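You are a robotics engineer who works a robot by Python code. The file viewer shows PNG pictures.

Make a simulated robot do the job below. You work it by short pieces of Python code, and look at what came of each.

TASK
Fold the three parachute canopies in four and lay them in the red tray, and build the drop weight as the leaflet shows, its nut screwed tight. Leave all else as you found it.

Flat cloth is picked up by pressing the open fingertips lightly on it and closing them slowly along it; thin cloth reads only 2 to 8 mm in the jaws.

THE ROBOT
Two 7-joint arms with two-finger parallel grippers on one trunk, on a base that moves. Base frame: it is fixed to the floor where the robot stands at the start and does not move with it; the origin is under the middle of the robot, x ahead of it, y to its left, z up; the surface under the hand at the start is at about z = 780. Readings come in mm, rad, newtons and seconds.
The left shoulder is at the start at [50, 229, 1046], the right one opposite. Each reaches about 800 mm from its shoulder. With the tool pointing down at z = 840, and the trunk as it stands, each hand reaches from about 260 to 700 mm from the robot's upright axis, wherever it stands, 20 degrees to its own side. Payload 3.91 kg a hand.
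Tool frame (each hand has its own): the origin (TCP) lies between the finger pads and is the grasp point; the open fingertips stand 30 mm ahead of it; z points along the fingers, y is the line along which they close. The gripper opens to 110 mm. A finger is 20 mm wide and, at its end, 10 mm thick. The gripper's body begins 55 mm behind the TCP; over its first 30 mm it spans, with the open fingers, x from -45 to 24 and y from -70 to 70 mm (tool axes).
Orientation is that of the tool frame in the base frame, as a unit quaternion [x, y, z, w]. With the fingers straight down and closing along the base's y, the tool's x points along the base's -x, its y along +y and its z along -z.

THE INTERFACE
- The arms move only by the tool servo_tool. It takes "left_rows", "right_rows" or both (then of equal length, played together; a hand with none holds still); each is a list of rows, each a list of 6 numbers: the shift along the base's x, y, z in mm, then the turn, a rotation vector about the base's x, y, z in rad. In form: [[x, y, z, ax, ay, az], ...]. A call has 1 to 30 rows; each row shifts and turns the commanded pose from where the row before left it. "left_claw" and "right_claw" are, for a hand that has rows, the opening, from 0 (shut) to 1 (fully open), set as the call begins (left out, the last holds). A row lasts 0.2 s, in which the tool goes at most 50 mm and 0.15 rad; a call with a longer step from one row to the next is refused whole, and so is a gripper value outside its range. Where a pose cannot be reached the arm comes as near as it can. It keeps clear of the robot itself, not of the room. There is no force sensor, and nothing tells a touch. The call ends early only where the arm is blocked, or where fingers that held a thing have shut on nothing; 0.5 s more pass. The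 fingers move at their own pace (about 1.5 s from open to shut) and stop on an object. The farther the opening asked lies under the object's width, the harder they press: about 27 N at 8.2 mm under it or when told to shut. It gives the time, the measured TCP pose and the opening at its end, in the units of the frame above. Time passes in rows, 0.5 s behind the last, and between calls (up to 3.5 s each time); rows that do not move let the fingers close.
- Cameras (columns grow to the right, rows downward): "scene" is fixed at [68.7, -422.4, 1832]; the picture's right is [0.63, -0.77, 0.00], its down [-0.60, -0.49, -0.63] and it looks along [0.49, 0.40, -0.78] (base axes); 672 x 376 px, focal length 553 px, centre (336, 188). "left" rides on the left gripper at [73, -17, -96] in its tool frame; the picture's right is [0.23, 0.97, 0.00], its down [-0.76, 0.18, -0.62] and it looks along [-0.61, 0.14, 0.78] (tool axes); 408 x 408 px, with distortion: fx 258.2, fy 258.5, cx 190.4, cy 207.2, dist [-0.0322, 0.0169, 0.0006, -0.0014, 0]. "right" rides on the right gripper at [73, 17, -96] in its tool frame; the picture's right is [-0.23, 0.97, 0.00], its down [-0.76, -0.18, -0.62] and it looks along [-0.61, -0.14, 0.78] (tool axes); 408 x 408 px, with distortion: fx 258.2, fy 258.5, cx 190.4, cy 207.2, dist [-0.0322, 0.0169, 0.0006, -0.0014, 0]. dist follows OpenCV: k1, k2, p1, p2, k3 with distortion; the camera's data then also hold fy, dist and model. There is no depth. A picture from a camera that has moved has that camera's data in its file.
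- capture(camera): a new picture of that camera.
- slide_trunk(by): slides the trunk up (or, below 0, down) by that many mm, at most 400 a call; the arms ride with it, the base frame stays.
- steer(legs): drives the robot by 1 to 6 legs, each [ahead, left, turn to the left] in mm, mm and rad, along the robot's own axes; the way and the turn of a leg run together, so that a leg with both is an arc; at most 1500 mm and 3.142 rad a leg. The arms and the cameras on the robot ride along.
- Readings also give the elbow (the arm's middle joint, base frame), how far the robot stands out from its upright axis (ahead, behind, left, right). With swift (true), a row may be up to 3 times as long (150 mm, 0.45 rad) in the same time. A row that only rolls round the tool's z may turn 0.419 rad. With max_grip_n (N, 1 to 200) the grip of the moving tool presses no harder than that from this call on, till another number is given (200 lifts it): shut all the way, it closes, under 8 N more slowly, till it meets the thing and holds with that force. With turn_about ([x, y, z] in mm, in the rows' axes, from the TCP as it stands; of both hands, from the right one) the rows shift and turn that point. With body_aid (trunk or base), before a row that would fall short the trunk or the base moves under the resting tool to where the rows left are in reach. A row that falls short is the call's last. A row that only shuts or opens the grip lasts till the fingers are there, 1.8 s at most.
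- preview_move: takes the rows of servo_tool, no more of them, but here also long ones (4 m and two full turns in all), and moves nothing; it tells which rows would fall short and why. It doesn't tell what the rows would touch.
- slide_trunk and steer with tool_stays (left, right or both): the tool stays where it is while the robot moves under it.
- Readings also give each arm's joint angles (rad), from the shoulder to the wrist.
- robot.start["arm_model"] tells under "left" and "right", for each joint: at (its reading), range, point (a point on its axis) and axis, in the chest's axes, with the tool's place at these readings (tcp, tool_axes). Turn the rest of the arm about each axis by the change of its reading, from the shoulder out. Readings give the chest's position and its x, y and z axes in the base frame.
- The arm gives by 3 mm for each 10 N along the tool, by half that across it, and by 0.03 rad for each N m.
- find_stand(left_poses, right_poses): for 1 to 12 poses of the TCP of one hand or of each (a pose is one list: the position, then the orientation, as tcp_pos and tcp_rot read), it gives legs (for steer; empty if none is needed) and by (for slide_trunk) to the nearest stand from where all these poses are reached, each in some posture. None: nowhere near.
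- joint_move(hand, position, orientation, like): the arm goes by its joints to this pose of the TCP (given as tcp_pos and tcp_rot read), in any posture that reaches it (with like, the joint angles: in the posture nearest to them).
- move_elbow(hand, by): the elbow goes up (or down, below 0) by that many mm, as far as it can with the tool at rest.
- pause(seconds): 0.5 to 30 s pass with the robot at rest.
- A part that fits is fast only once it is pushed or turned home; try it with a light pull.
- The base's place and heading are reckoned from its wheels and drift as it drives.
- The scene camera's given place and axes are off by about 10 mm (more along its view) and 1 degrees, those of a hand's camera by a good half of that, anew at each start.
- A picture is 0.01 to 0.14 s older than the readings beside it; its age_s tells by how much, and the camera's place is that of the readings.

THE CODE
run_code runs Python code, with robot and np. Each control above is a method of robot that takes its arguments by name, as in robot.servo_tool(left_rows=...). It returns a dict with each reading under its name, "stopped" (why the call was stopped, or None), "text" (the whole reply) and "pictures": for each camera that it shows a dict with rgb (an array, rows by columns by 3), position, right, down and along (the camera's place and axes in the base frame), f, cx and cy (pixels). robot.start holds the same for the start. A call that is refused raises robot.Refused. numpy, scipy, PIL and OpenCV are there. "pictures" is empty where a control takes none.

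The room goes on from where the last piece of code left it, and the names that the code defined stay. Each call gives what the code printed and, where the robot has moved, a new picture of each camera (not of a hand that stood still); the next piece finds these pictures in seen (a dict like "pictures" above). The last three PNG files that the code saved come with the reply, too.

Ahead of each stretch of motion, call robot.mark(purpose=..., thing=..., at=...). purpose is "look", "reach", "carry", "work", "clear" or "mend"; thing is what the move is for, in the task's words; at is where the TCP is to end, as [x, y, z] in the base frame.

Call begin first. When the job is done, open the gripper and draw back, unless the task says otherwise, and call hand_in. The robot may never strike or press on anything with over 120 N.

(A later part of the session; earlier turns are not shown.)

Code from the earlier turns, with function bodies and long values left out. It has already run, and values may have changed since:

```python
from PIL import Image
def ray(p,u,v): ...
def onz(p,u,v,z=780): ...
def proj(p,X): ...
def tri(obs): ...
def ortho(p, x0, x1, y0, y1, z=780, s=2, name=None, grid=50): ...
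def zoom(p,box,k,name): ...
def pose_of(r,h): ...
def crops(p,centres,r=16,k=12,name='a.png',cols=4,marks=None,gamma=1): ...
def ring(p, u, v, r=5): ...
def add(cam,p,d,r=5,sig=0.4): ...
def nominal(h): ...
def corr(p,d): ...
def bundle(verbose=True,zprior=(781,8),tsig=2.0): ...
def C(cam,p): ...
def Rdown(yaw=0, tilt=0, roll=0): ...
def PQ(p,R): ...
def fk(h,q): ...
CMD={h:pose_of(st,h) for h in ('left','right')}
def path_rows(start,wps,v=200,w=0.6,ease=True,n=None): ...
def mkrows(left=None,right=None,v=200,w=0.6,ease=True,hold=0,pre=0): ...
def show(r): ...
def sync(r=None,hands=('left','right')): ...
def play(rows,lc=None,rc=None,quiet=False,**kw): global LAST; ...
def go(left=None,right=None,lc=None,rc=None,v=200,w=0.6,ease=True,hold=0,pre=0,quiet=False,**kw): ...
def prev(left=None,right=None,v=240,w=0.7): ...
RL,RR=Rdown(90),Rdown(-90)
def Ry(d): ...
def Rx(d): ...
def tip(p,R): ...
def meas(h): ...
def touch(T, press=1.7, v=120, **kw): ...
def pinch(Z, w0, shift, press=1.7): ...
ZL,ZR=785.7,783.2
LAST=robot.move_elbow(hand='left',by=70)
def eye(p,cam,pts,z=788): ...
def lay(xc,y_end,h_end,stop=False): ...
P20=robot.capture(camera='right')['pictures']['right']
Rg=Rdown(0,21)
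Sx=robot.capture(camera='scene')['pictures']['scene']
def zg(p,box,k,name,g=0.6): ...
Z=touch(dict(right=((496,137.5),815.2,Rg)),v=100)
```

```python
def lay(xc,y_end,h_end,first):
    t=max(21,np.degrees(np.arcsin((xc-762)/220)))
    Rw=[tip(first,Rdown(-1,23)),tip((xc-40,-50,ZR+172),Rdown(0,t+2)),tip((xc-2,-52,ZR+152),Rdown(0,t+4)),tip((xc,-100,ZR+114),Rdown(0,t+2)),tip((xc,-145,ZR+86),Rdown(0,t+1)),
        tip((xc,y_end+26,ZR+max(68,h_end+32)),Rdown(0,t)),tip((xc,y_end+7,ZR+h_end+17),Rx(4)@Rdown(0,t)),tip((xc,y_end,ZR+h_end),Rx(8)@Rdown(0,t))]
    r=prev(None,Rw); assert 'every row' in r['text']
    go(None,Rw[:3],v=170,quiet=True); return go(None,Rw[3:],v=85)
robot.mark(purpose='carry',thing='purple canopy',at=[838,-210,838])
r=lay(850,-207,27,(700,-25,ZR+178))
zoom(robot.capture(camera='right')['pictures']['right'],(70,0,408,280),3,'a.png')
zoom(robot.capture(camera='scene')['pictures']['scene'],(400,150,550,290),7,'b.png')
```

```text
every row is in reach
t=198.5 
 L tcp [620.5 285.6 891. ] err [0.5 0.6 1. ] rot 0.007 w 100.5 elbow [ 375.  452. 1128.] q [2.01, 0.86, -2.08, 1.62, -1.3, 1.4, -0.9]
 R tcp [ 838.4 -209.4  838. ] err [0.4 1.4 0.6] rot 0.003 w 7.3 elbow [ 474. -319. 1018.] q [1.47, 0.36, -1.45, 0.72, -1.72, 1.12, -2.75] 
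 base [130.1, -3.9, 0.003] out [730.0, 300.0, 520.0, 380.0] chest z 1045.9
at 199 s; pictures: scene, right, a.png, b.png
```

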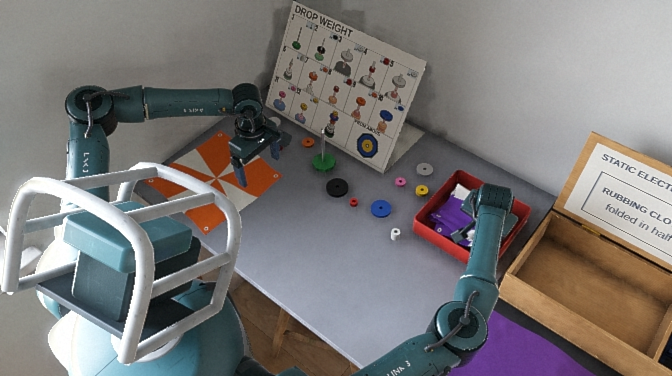

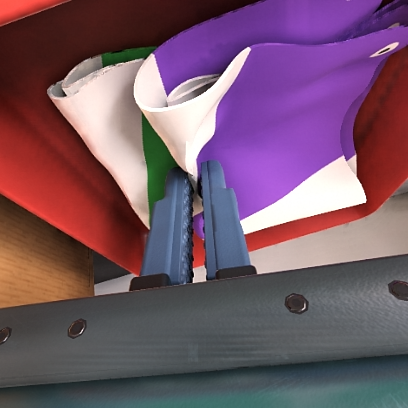

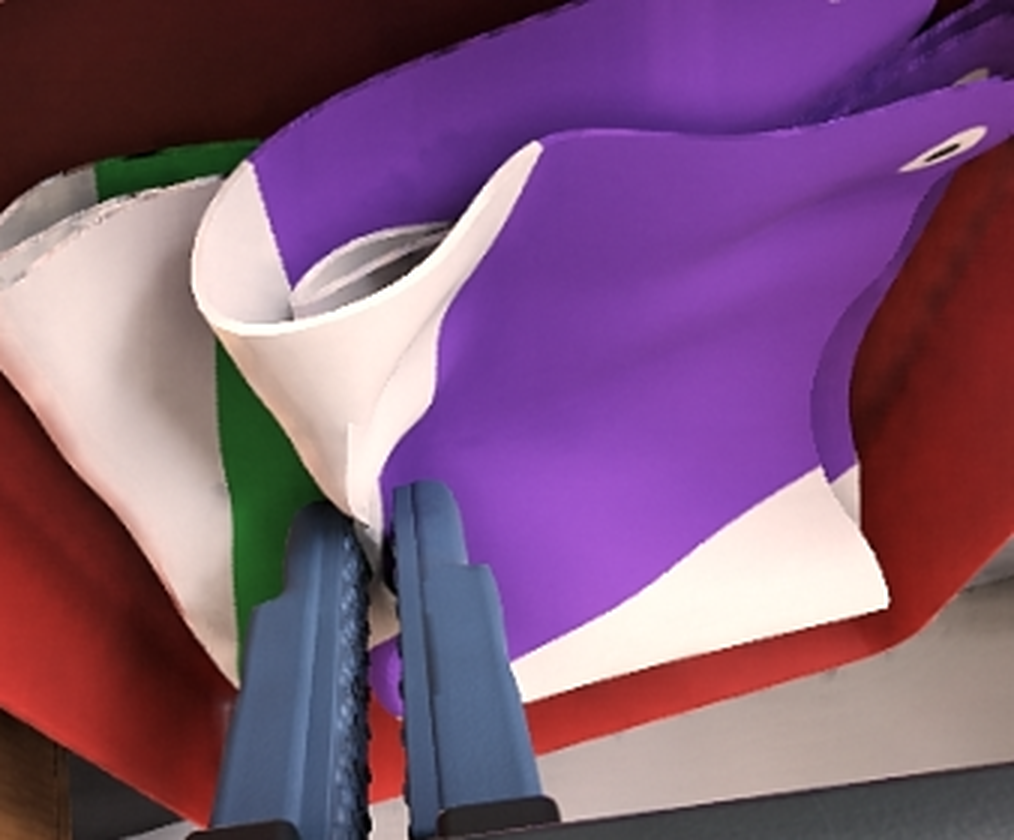

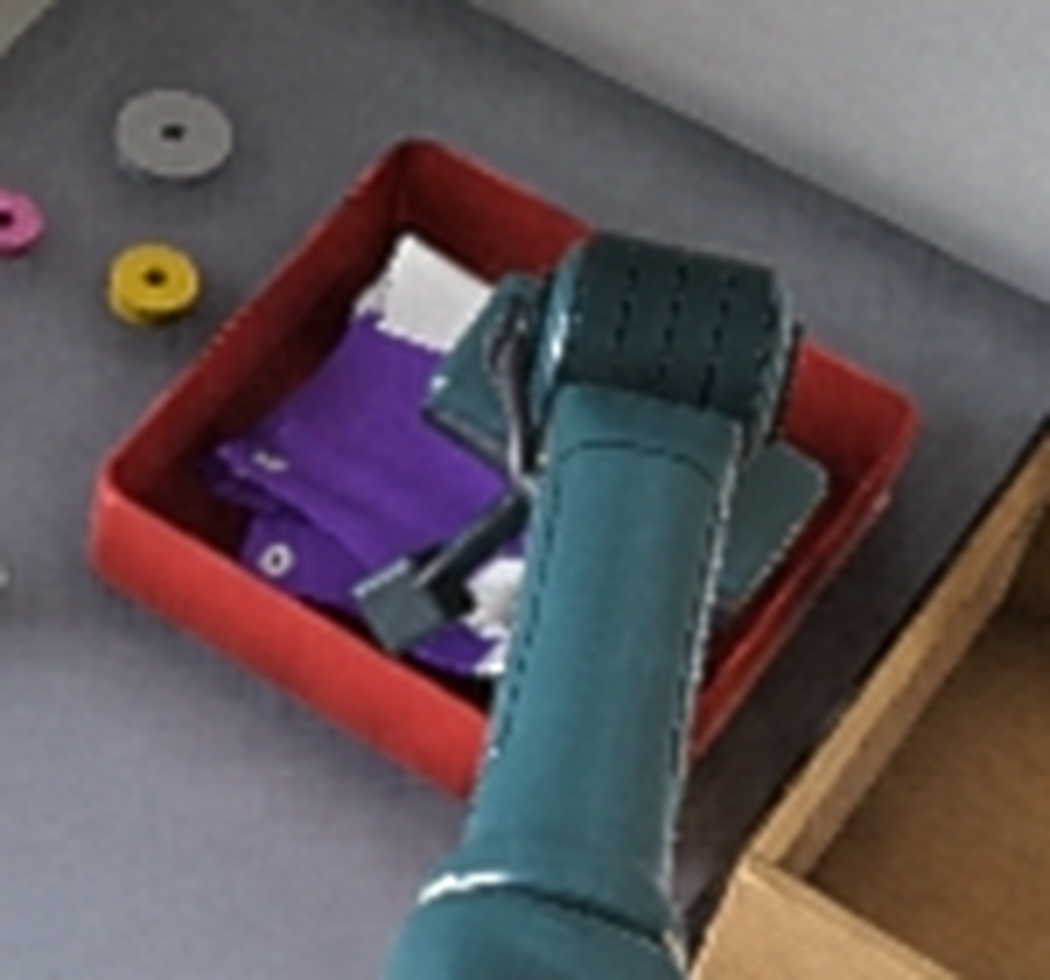

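```python
P21=dict(seen)
A=ortho(C('scene',P21['scene']),740,960,-240,-60,z=795,s=4.5,grid=20);B=ortho(C('right',P21['right']),740,960,-240,-60,z=798,s=4.5,grid=20)
Image.fromarray((255*(np.hstack([A,B])/255.)**0.7).astype(np.uint8)).save('a.png')
zg(P21['scene'],(422,195,472,245),20,'b.png')
```

```text
at 199 s; pictures: a.png, b.png
```

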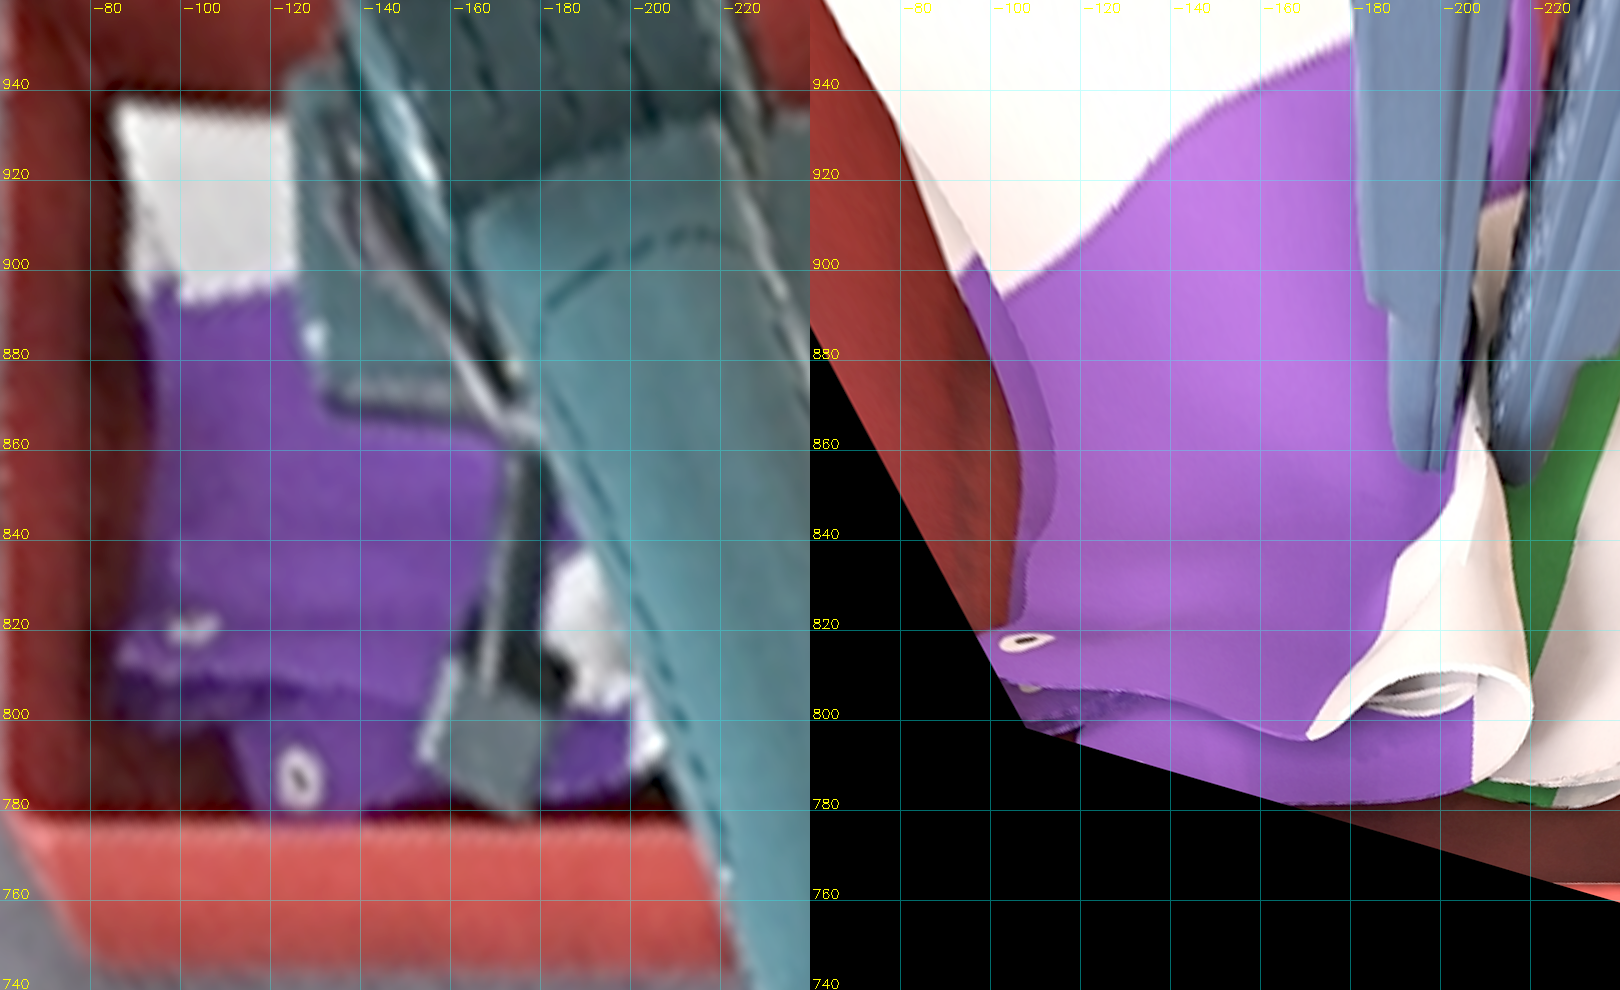

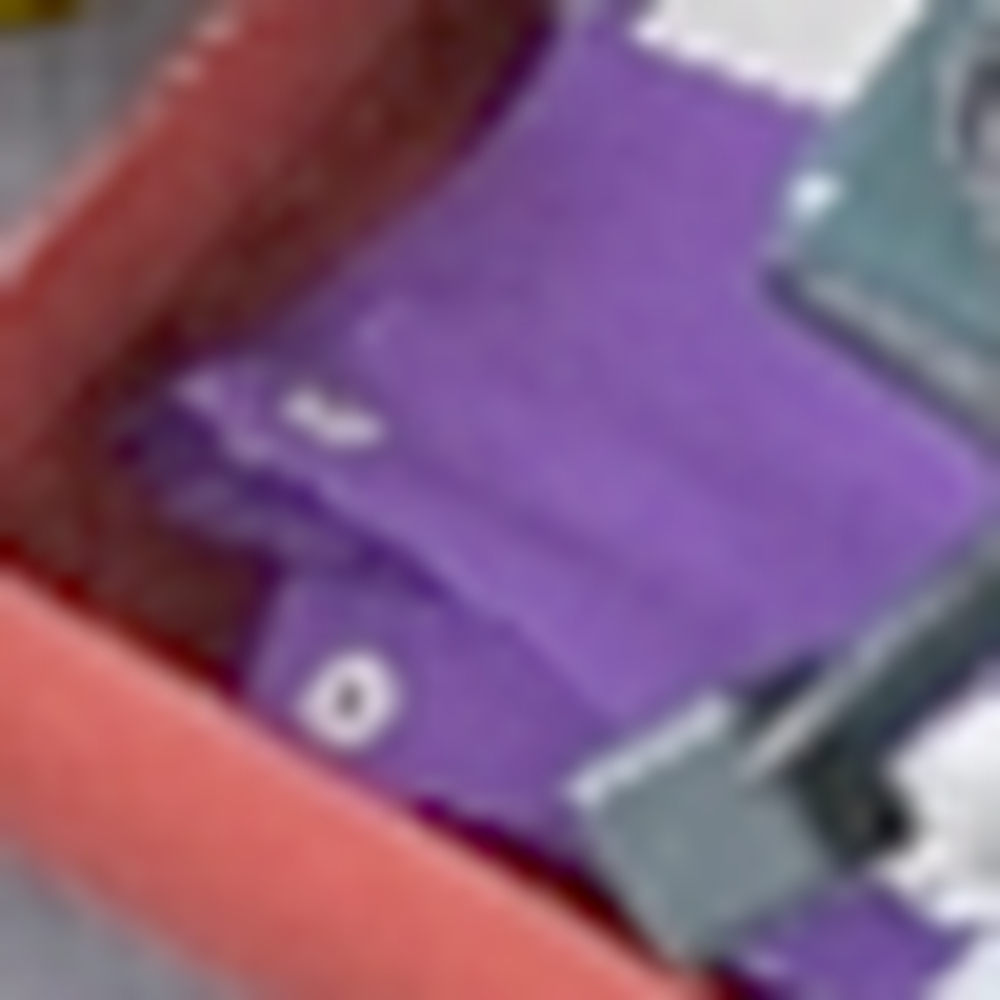

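```python
def Rlay(roll,t=24,yaw=0): return Rx(roll)@Rdown(yaw,t)
up=[tip((850,-178,ZR+75),Rlay(6)),tip((850,-120,ZR+130),Rlay(3,26)),tip((848,-55,ZR+160),Rlay(0,28))]
dn=[tip((848,-52,ZR+150),Rlay(3,28)),tip((850,-100,ZR+114),Rlay(14,26)),tip((850,-145,ZR+88),Rlay(24,25)),tip((850,-182,ZR+68),Rlay(30)),tip((850,-198,ZR+52),Rlay(30))]
r=prev(None,up+dn)
# where the gripper's body and camera come at the end
p,R_=dn[-1]
for q in [(24,-70,-55),(-45,-70,-55),(24,-70,-85),(-45,-70,-85),(24,-60,-130),(-45,-60,-130),(0,-55,-190)]: print(q,p+R_@np.array(q))
SC_=C('scene',seen['scene'])
print('box',onz(SC_,497.5,295,781),[onz(SC_,507,273,z) for z in (850,860,870,880)])
```

```text
every row is in reach
(24, -70, -55) [ 793.5 -292.6  859. ]
(-45, -70, -55) [ 856.5 -306.6  883.3]
(24, -70, -85) [ 781.3 -306.3  882.7]
(-45, -70, -85) [ 844.3 -320.3  907. ]
(24, -60, -130) [ 763.  -318.2  923.3]
(-45, -60, -130) [ 826.  -332.2  947.6]
(0, -55, -190) [ 760.5 -346.1  981.8]
box [ 727.6 -313.5  781. ] [array([ 742.3, -311.4,  850. ]), array([ 735.5, -312.6,  860. ]), array([ 728.7, -313.7,  870. ]), array([ 721.8, -314.9,  880. ])]
at 199 s; pictures: scene
```

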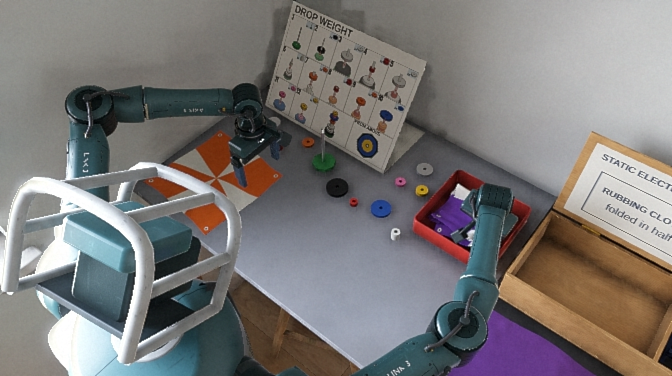

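```python
robot.mark(purpose='mend',thing='purple canopy',at=dn[-1][0].tolist())
r=go(None,up,v=120,hold=1,quiet=True)
r=go(None,dn,v=80)
P22=dict(scene=robot.capture(camera='scene')['pictures']['scene'],right=robot.capture(camera='right')['pictures']['right'])
A=ortho(C('scene',P22['scene']),740,960,-240,-50,z=795,s=4,grid=20);B=ortho(C('right',P22['right']),740,960,-240,-50,z=798,s=4,grid=20)
Image.fromarray((255*(np.hstack([A,B])/255.)**0.7).astype(np.uint8)).save('a.png')
zg(P22['right'],(70,0,408,280),3,'b.png',0.8)
```

```text
t=204.4 
 L tcp [620.6 285.7 890.9] err [0.6 0.7 0.9] rot 0.007 w 100.5 elbow [ 375.  452. 1128.] q [2.01, 0.86, -2.08, 1.62, -1.3, 1.4, -0.9]
 R tcp [ 839.3 -210.6  859.5] err [1.5 1.1 0.6] rot 0.003 w 2.9 elbow [ 465. -342. 1003.] q [1.4, 0.43, -1.23, 0.68, -1.46, 1.09, -2.91] 
 base [130.1, -3.8, 0.003] out [730.0, 300.0, 530.0, 410.0] chest z 1045.9
at 204 s; pictures: scene, right, a.png, b.png
```

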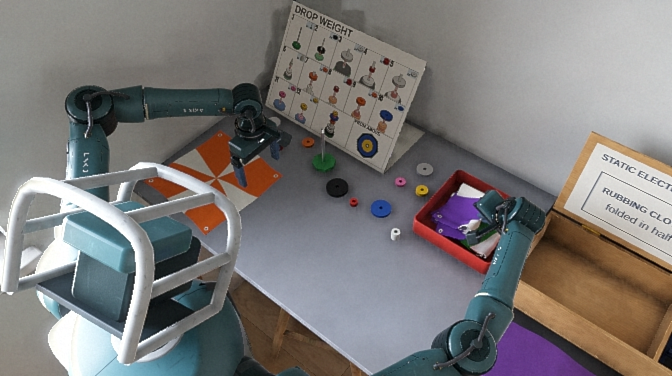

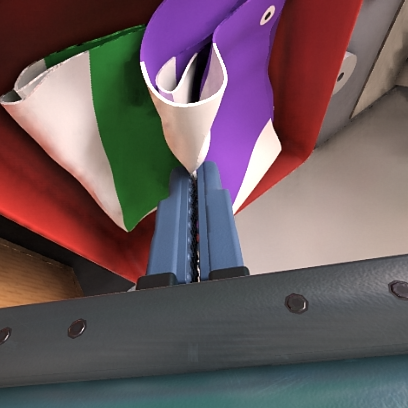

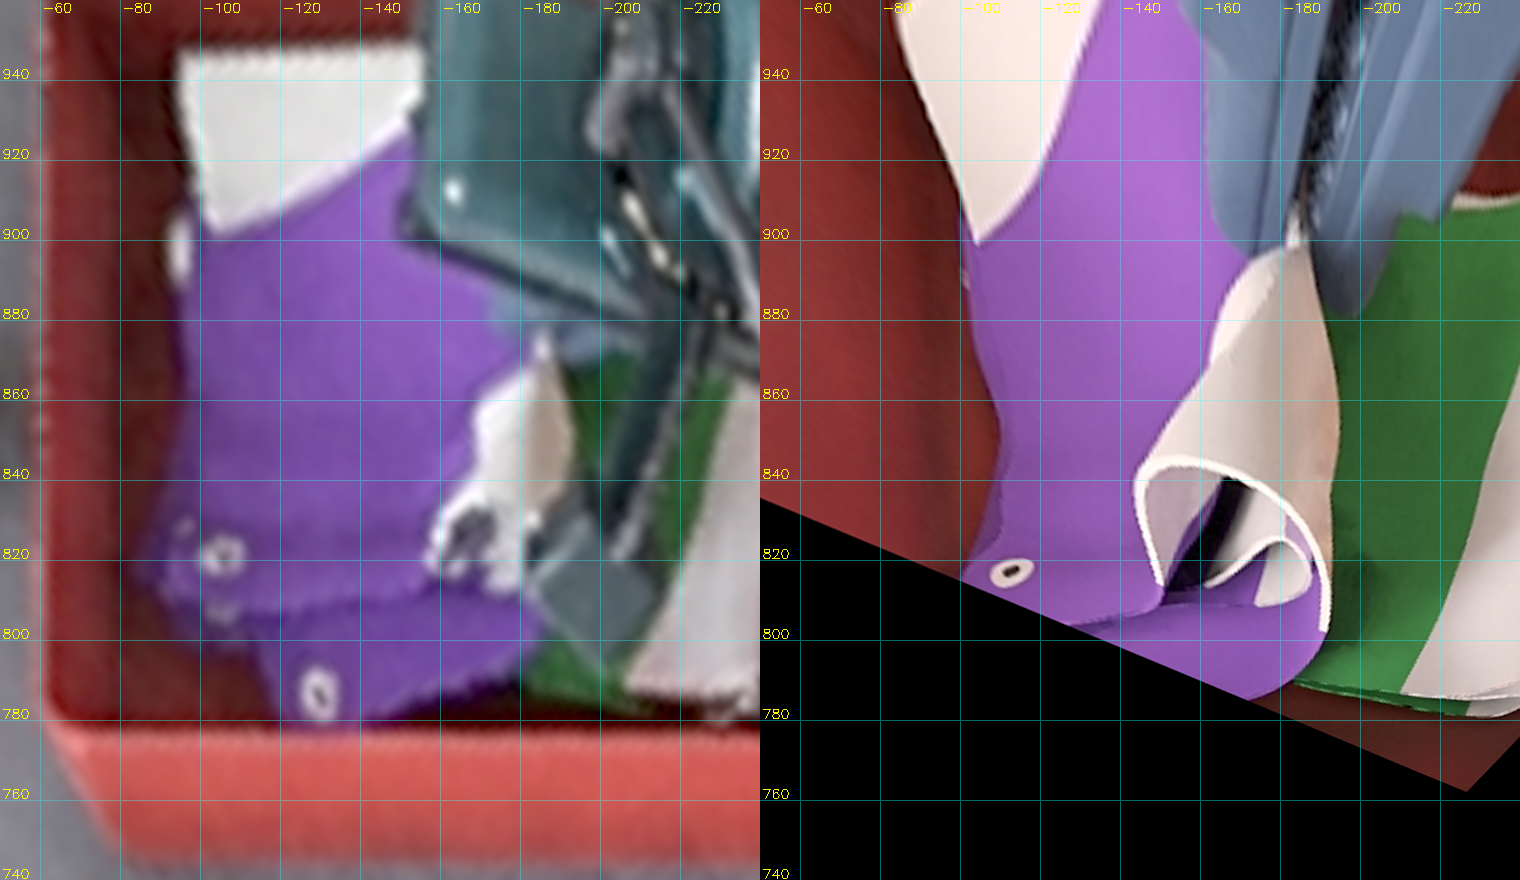

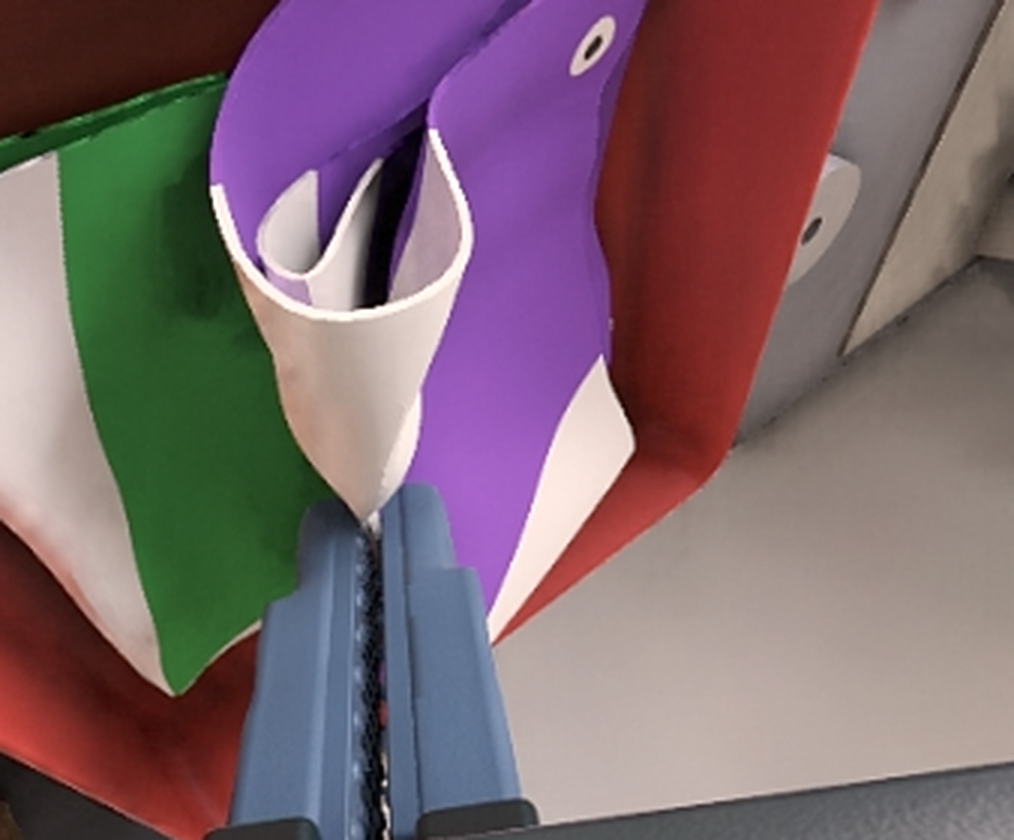

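```python
r=go(None,[tip((850,-210,ZR+42),Rlay(24)),tip((850,-217,ZR+30),Rlay(16))],v=50,quiet=True)
robot.mark(purpose='clear',thing='purple canopy',at=[810,-150,890])
p0,R_=CMD['right']
r=go(None,[(p0+[0,1,3],R_)],rc=34,v=30,hold=1,quiet=True)
r=go(None,[(p0+[-12,-2,42],R_),tip((835,-150,ZR+90),Rdown(0,20))],rc=34,v=120,quiet=True)
P23=dict(scene=robot.capture(camera='scene')['pictures']['scene'],right=robot.capture(camera='right')['pictures']['right'])
A=ortho(C('right',P23['right']),740,960,-270,-60,z=792,s=4,grid=20);B=ortho(C('right',P23['right']),740,960,-270,-60,z=805,s=4,grid=20)
Image.fromarray((255*(np.hstack([A,B])/255.)**0.7).astype(np.uint8)).save('a.png')
zg(P23['right'],(0,0,340,230),4,'b.png',0.8)
```

```text
at 208 s; pictures: scene, right, a.png, b.png
```

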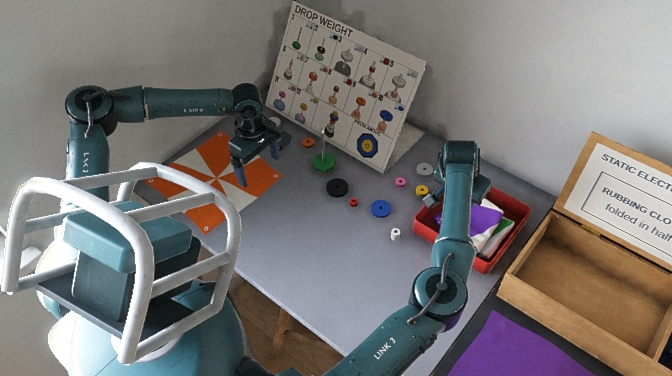

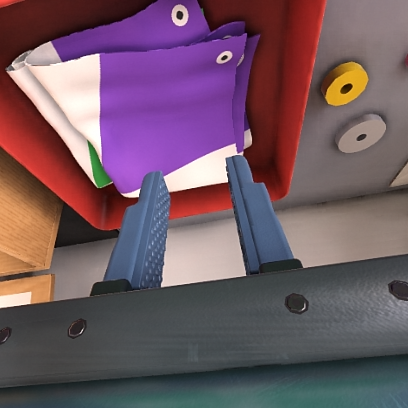

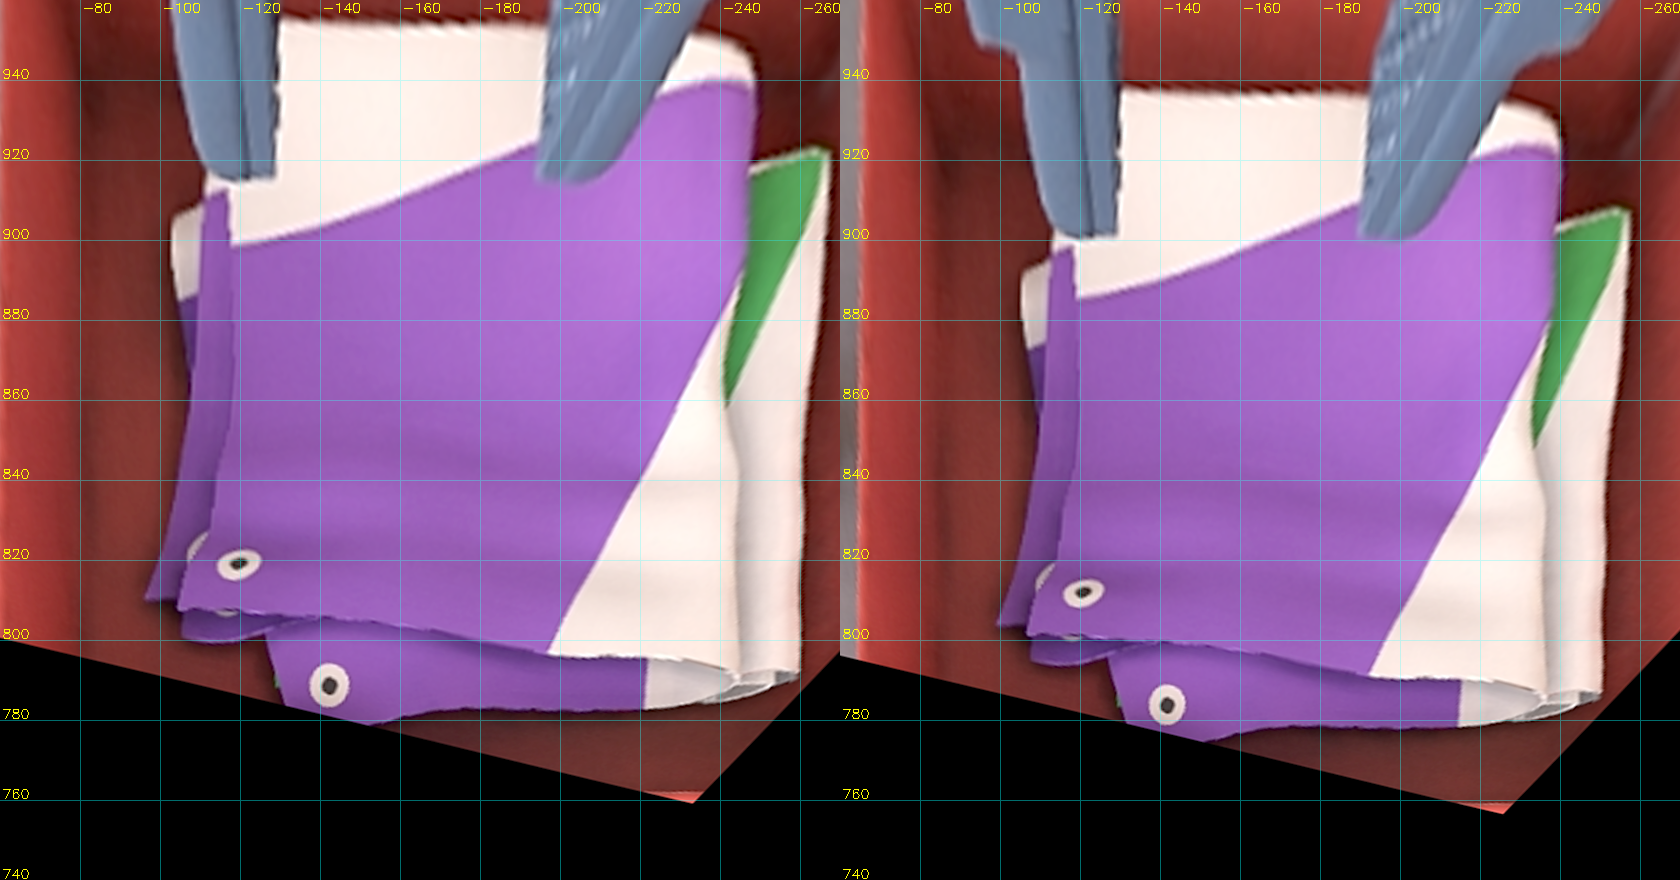

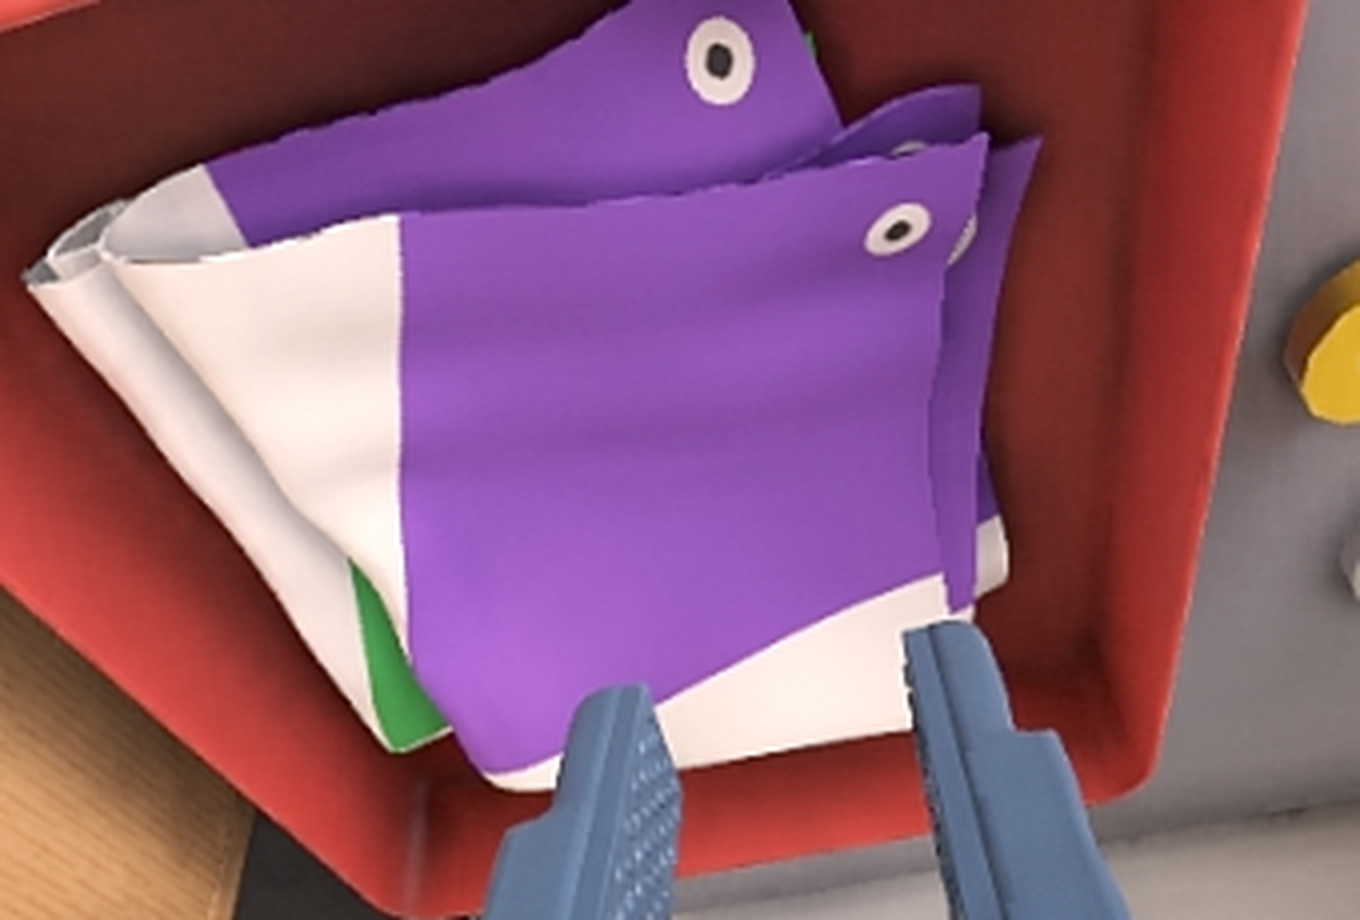

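```python
Rf=Rx(-20)@Rdown(0,22)
def fpt(P_): return (np.array(P_,float)-Rf@np.array([9.5,35+7,29.5]),Rf)
Rw=[fpt((817,-112,830)),fpt((814,-112,798)),fpt((814,-112,789.8))]
r=prev(None,Rw+[fpt((787,-122,789.8))]); assert 'every row' in r['text']
robot.mark(purpose='mend',thing='purple canopy',at=Rw[-1][0].tolist())
r=go(None,Rw[:2],rc=70,v=90,quiet=True)
r=go(None,Rw[2:],v=25)
r=go(None,[fpt((800,-118,789.8))],v=25)
zg(robot.capture(camera='right')['pictures']['right'],(0,0,408,280),3,'b.png',0.8)
zg(robot.capture(camera='scene')['pictures']['scene'],(400,150,550,290),7,'a.png',0.8)
```

```text
every row is in reach
t=210.5 
 L tcp [620.5 285.6 891. ] err [0.5 0.6 1. ] rot 0.007 w 100.5 elbow [ 375.  452. 1128.] q [2.01, 0.86, -2.08, 1.62, -1.3, 1.4, -0.9]
 R tcp [ 812.9 -139.8  834.6] err [1.1 1.1 1.4] rot 0.002 w 69.9 elbow [ 488. -238. 1034.] q [1.54, 0.09, -1.72, 0.72, -1.98, 1.35, -2.49] 
 base [130.1, -3.9, 0.001] out [700.0, 300.0, 520.0, 310.0] chest z 1045.9
t=211.7 
 L tcp [620.5 285.6 891. ] err [0.5 0.6 1. ] rot 0.007 w 100.5 elbow [ 375.  452. 1128.] q [2.01, 0.86, -2.08, 1.62, -1.3, 1.4, -0.9]
 R tcp [ 798.5 -145.8  834.3] err [0.7 1.1 1.1] rot 0.006 w 69.9 elbow [ 487. -263. 1038.] q [1.56, 0.17, -1.73, 0.88, -2.0, 1.37, -2.42] 
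 base [130.1, -3.8, 0.003] out [690.0, 300.0, 520.0, 330.0] chest z 1045.9
at 212 s; pictures: scene, right, b.png, a.png
```

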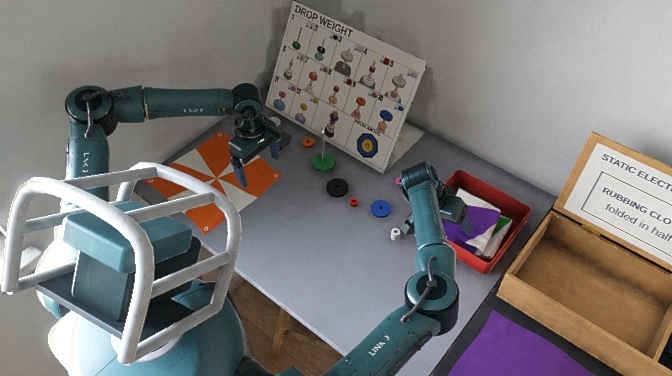

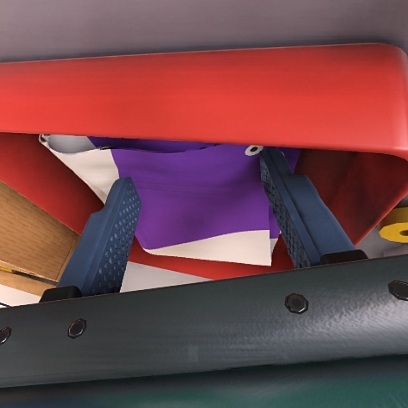

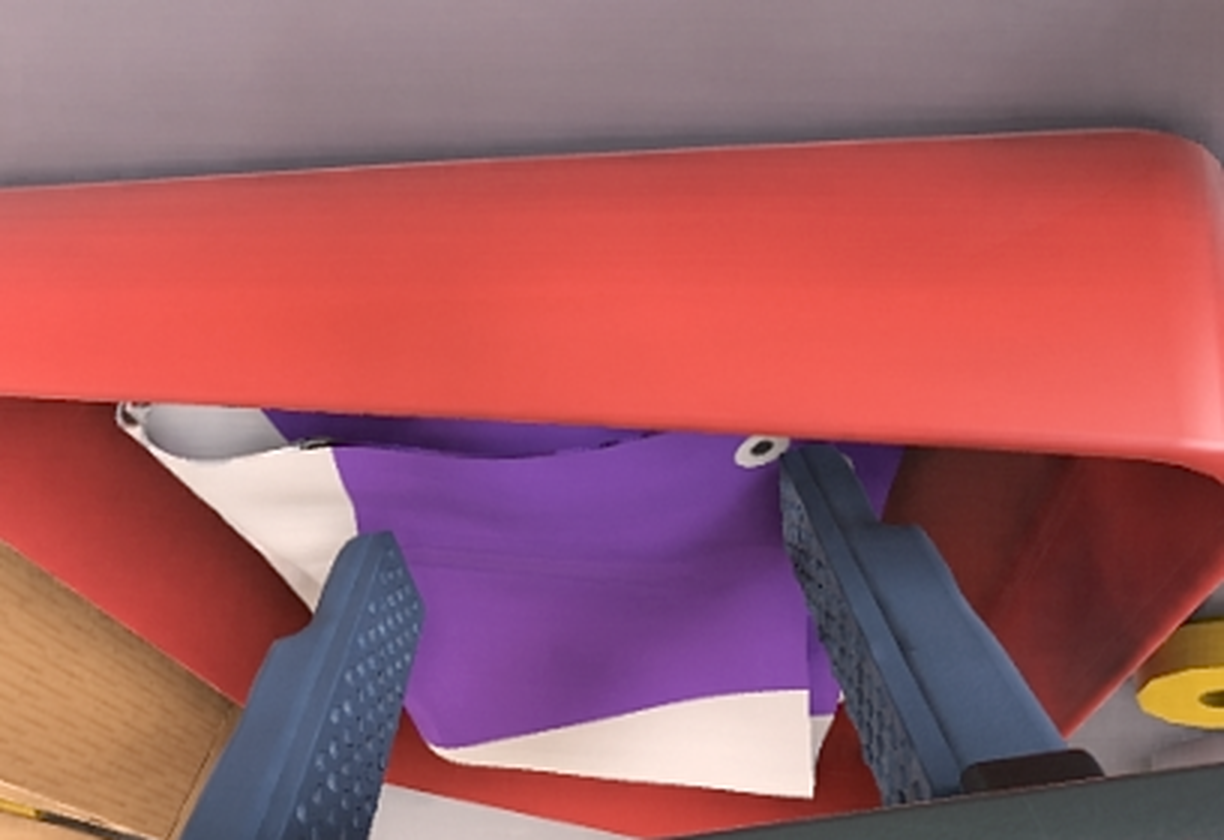

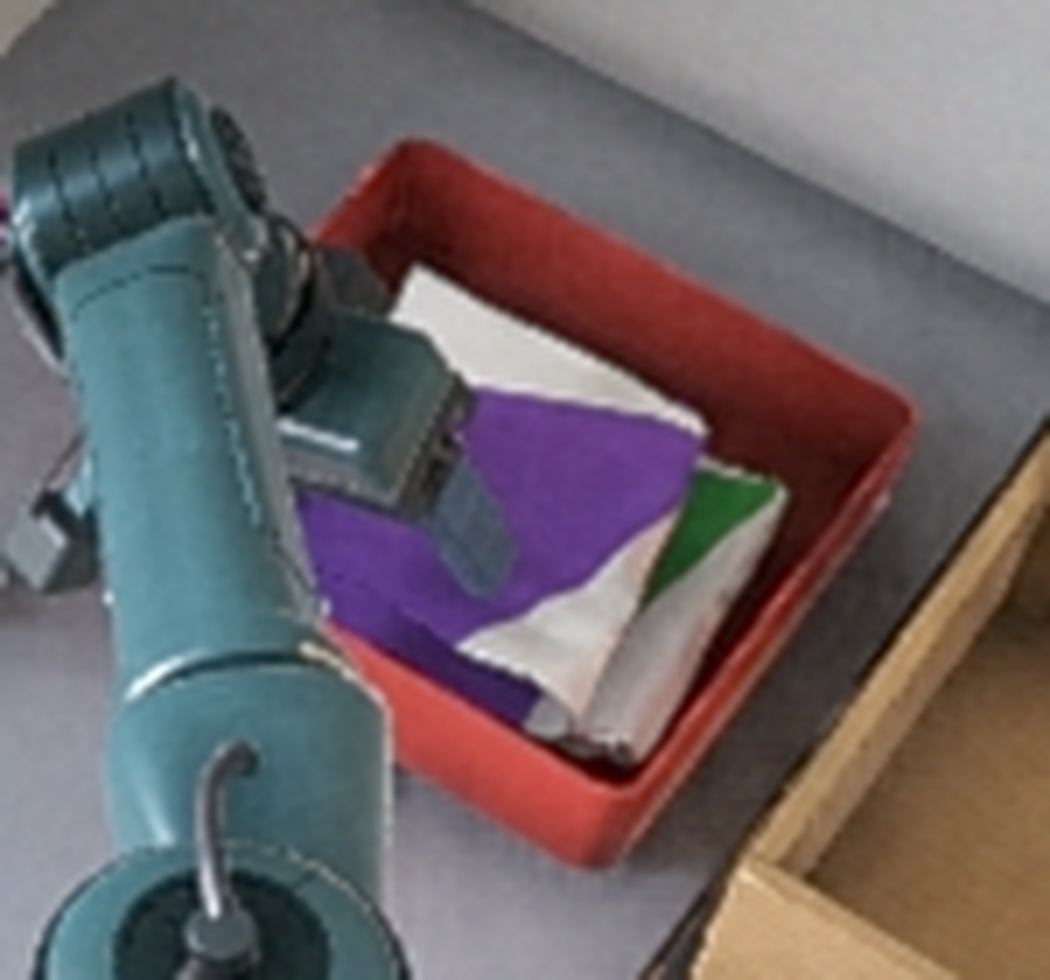

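```python
r=go(None,[fpt((789,-121,790))],v=25,quiet=True)
robot.mark(purpose='clear',thing='purple canopy',at=[790,-140,905])
r=go(None,[fpt((791,-121,825)),tip((795,-140,ZR+95),Rdown(0,14))],v=110,rc=36,quiet=True)
P24=dict(scene=robot.capture(camera='scene')['pictures']['scene'],right=robot.capture(camera='right')['pictures']['right'])
A=ortho(C('right',P24['right']),740,960,-270,-60,z=795,s=4,grid=20);B=ortho(C('right',P23['right']),740,960,-270,-60,z=795,s=4,grid=20)
Image.fromarray((255*(np.hstack([A,B])/255.)**0.7).astype(np.uint8)).save('a.png')
zg(P24['right'],(0,0,340,230),4,'b.png',0.8)
```

```text
at 214 s; pictures: scene, right, a.png, b.png
```

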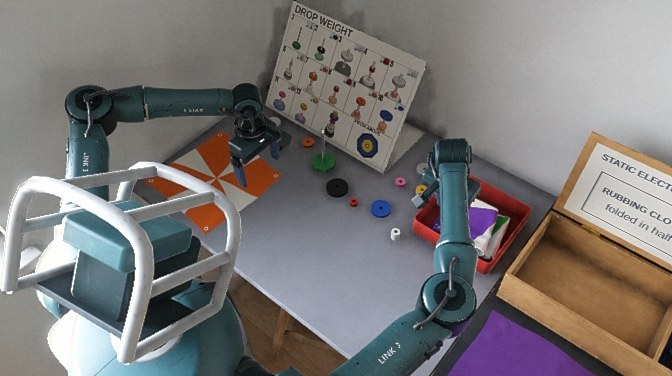

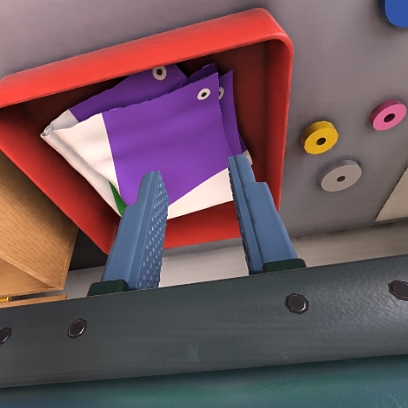

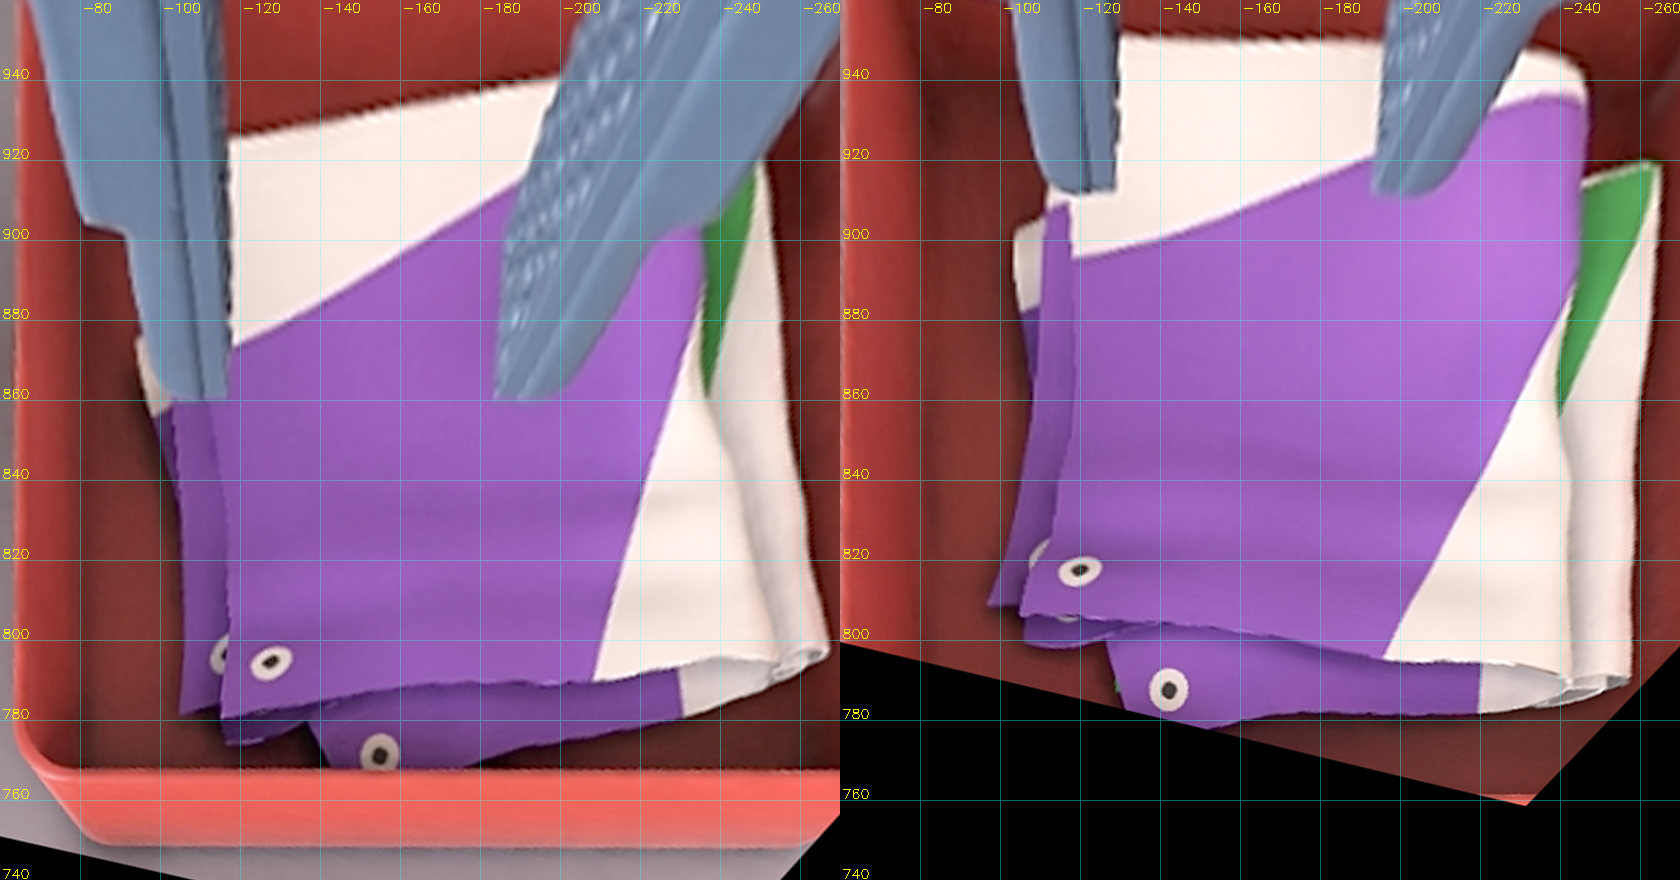

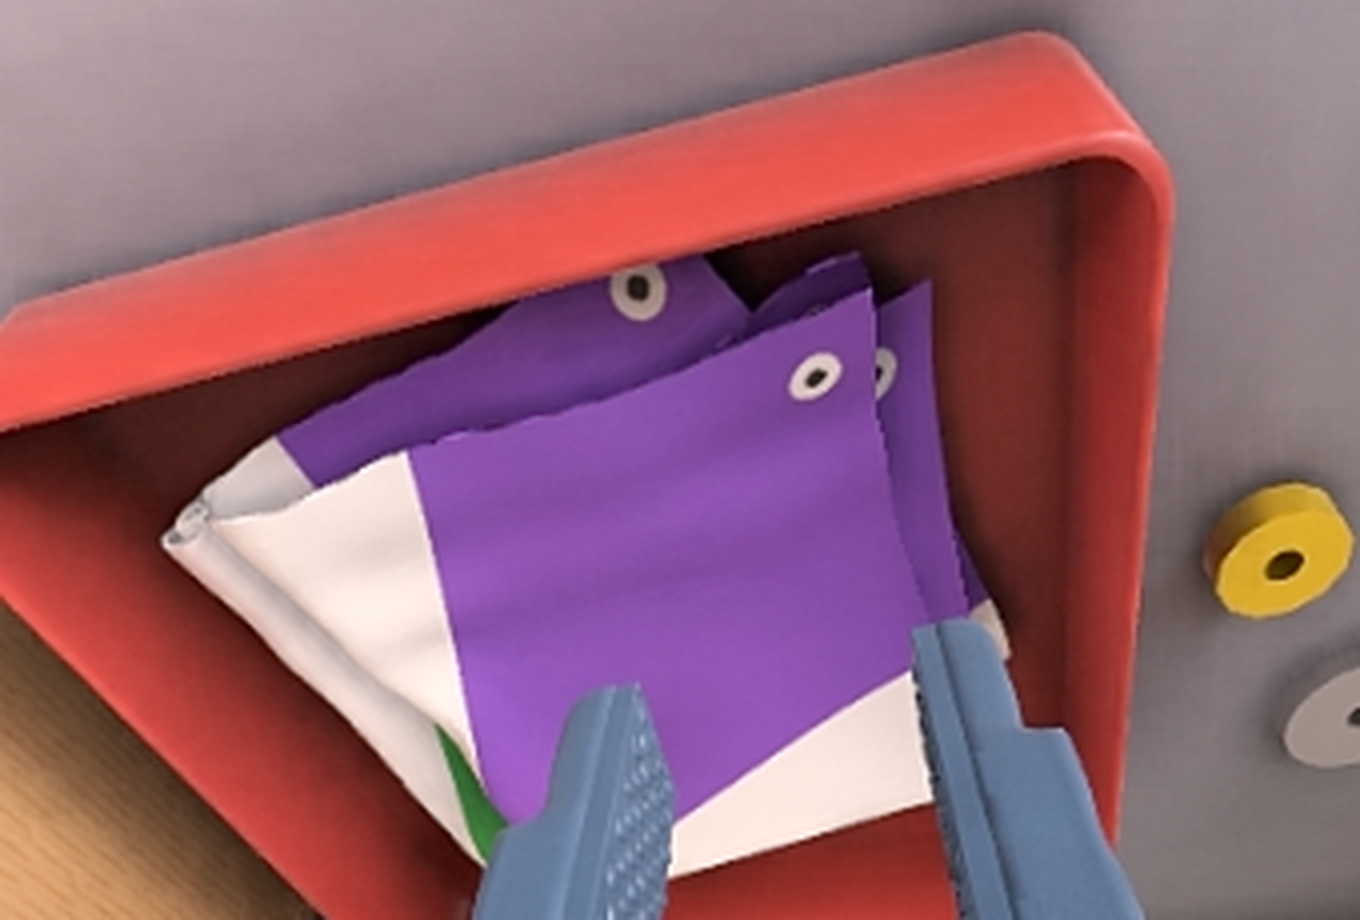

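```python
pl=robot.capture(camera='left')['pictures']['left'];LC=C('left',pl)
print('eyelets',onz(LC,*ring(pl,125,116,9),785.5),onz(LC,*ring(pl,359,185,8),785.5))
robot.mark(purpose='reach',thing='orange canopy',at=[615,304,814])
Z=touch(dict(left=((615,304),815.7,RL)),v=100)
show(LAST)
zl=Z['left']-2
robot.mark(purpose='work',thing='orange canopy',at=[610,-22,814])
Lw=[((613,250,zl),Rdown(89)),((608,-24,zl),Rdown(86.5))]
r=prev(Lw,None); assert 'every row' in r['text']
r=go(Lw,None,v=110)
```

```text
eyelets [676.3 297.5 785.5] [454.4 312.9 785.5]
touch {'left': (813.7, np.float64(1.3))}
t=217.2 
 L tcp [616.  304.3 815. ] err [1.  0.3 1.3] rot 0.006 w 100.5 elbow [ 377.  461. 1097.] q [1.86, 0.9, -2.12, 1.63, -1.4, 1.25, -0.92]
 R tcp [ 788.2 -138.4  908.2] err [0.5 1.6 0.9] rot 0.002 w 35.9 elbow [ 483. -287. 1062.] q [1.61, 0.25, -1.48, 0.84, -1.74, 1.47, -2.55] 
 base [130.1, -3.9, 0.001] out [690.0, 300.0, 530.0, 350.0] chest z 1047.2
every row is in reach
t=220.8 
 L tcp [608.  -24.2 815. ] err [ 0.  -0.2  2. ] rot 0.008 w 100.5 elbow [ 483.  232. 1096.] q [1.76, 0.07, -1.97, 1.35, -1.29, 1.25, -0.44]
 R tcp [ 788.1 -138.3  908.4] err [0.4 1.7 1.1] rot 0.004 w 35.9 elbow [ 483. -287. 1062.] q [1.62, 0.25, -1.48, 0.84, -1.74, 1.48, -2.55] 
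 base [130.1, -3.9, 0.003] out [690.0, 300.0, 300.0, 350.0] chest z 1046.2
at 221 s; pictures: scene, left
```

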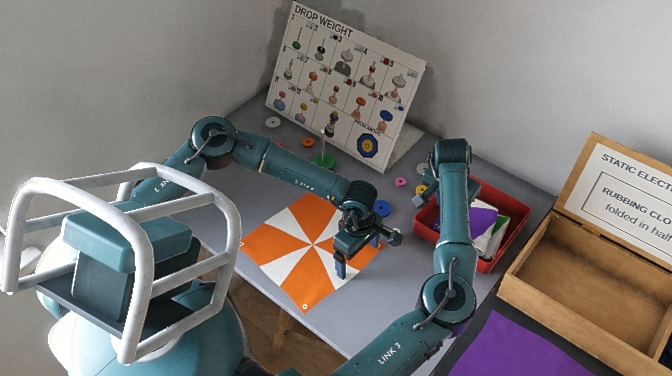

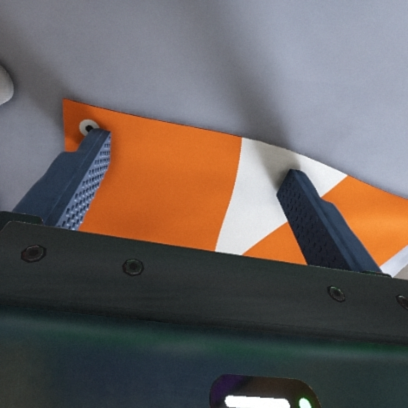

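```python
robot.mark(purpose='reach',thing='orange canopy',at=[655,-28,880])
Lw=[((610,-20,850),Rdown(87)),((635,100,885),RL),((650,186,880),RL)]
Rw=[((760,-150,912),Rdown(-10,12)),((700,-130,905),Rdown(-55,4)),((652,-34,878),RR)]
r=prev(Lw,Rw); assert 'every row' in r['text']
r=go(Lw,Rw,lc=36,rc=36,v=170,w=0.7)
P13=dict(left=robot.capture(camera='left')['pictures']['left'],right=robot.capture(camera='right')['pictures']['right'])
LC=C('left',P13['left']);RC=C('right',P13['right'])
A=ortho(LC,420,760,110,250,z=785.5,s=3.5,grid=20);B=ortho(RC,420,760,-90,50,z=783.3,s=3.5,grid=20)
Cc=ortho(C('scene',robot.capture(camera='scene')['pictures']['scene']),420,760,-60,230,z=784,s=3.5,grid=20)
Image.fromarray(np.hstack([A,B,Cc])).save('a.png')
```

```text
every row is in reach
t=224.0 
 L tcp [650.6 186.5 881.1] err [0.6 0.5 1.1] rot 0.005 w 35.9 elbow [ 433.  386. 1124.] q [1.89, 0.59, -1.98, 1.48, -1.28, 1.38, -0.76]
 R tcp [652.8 -32.4 878.4] err [0.8 1.6 0.4] rot 0.005 w 35.9 elbow [ 485. -279. 1037.] q [1.53, 0.22, -1.44, 1.27, -1.64, 1.68, -0.53] 
 base [130.1, -3.9, 0.001] out [580.0, 300.0, 460.0, 350.0] chest z 1046.5
at 224 s; pictures: scene, right, left, a.png
```

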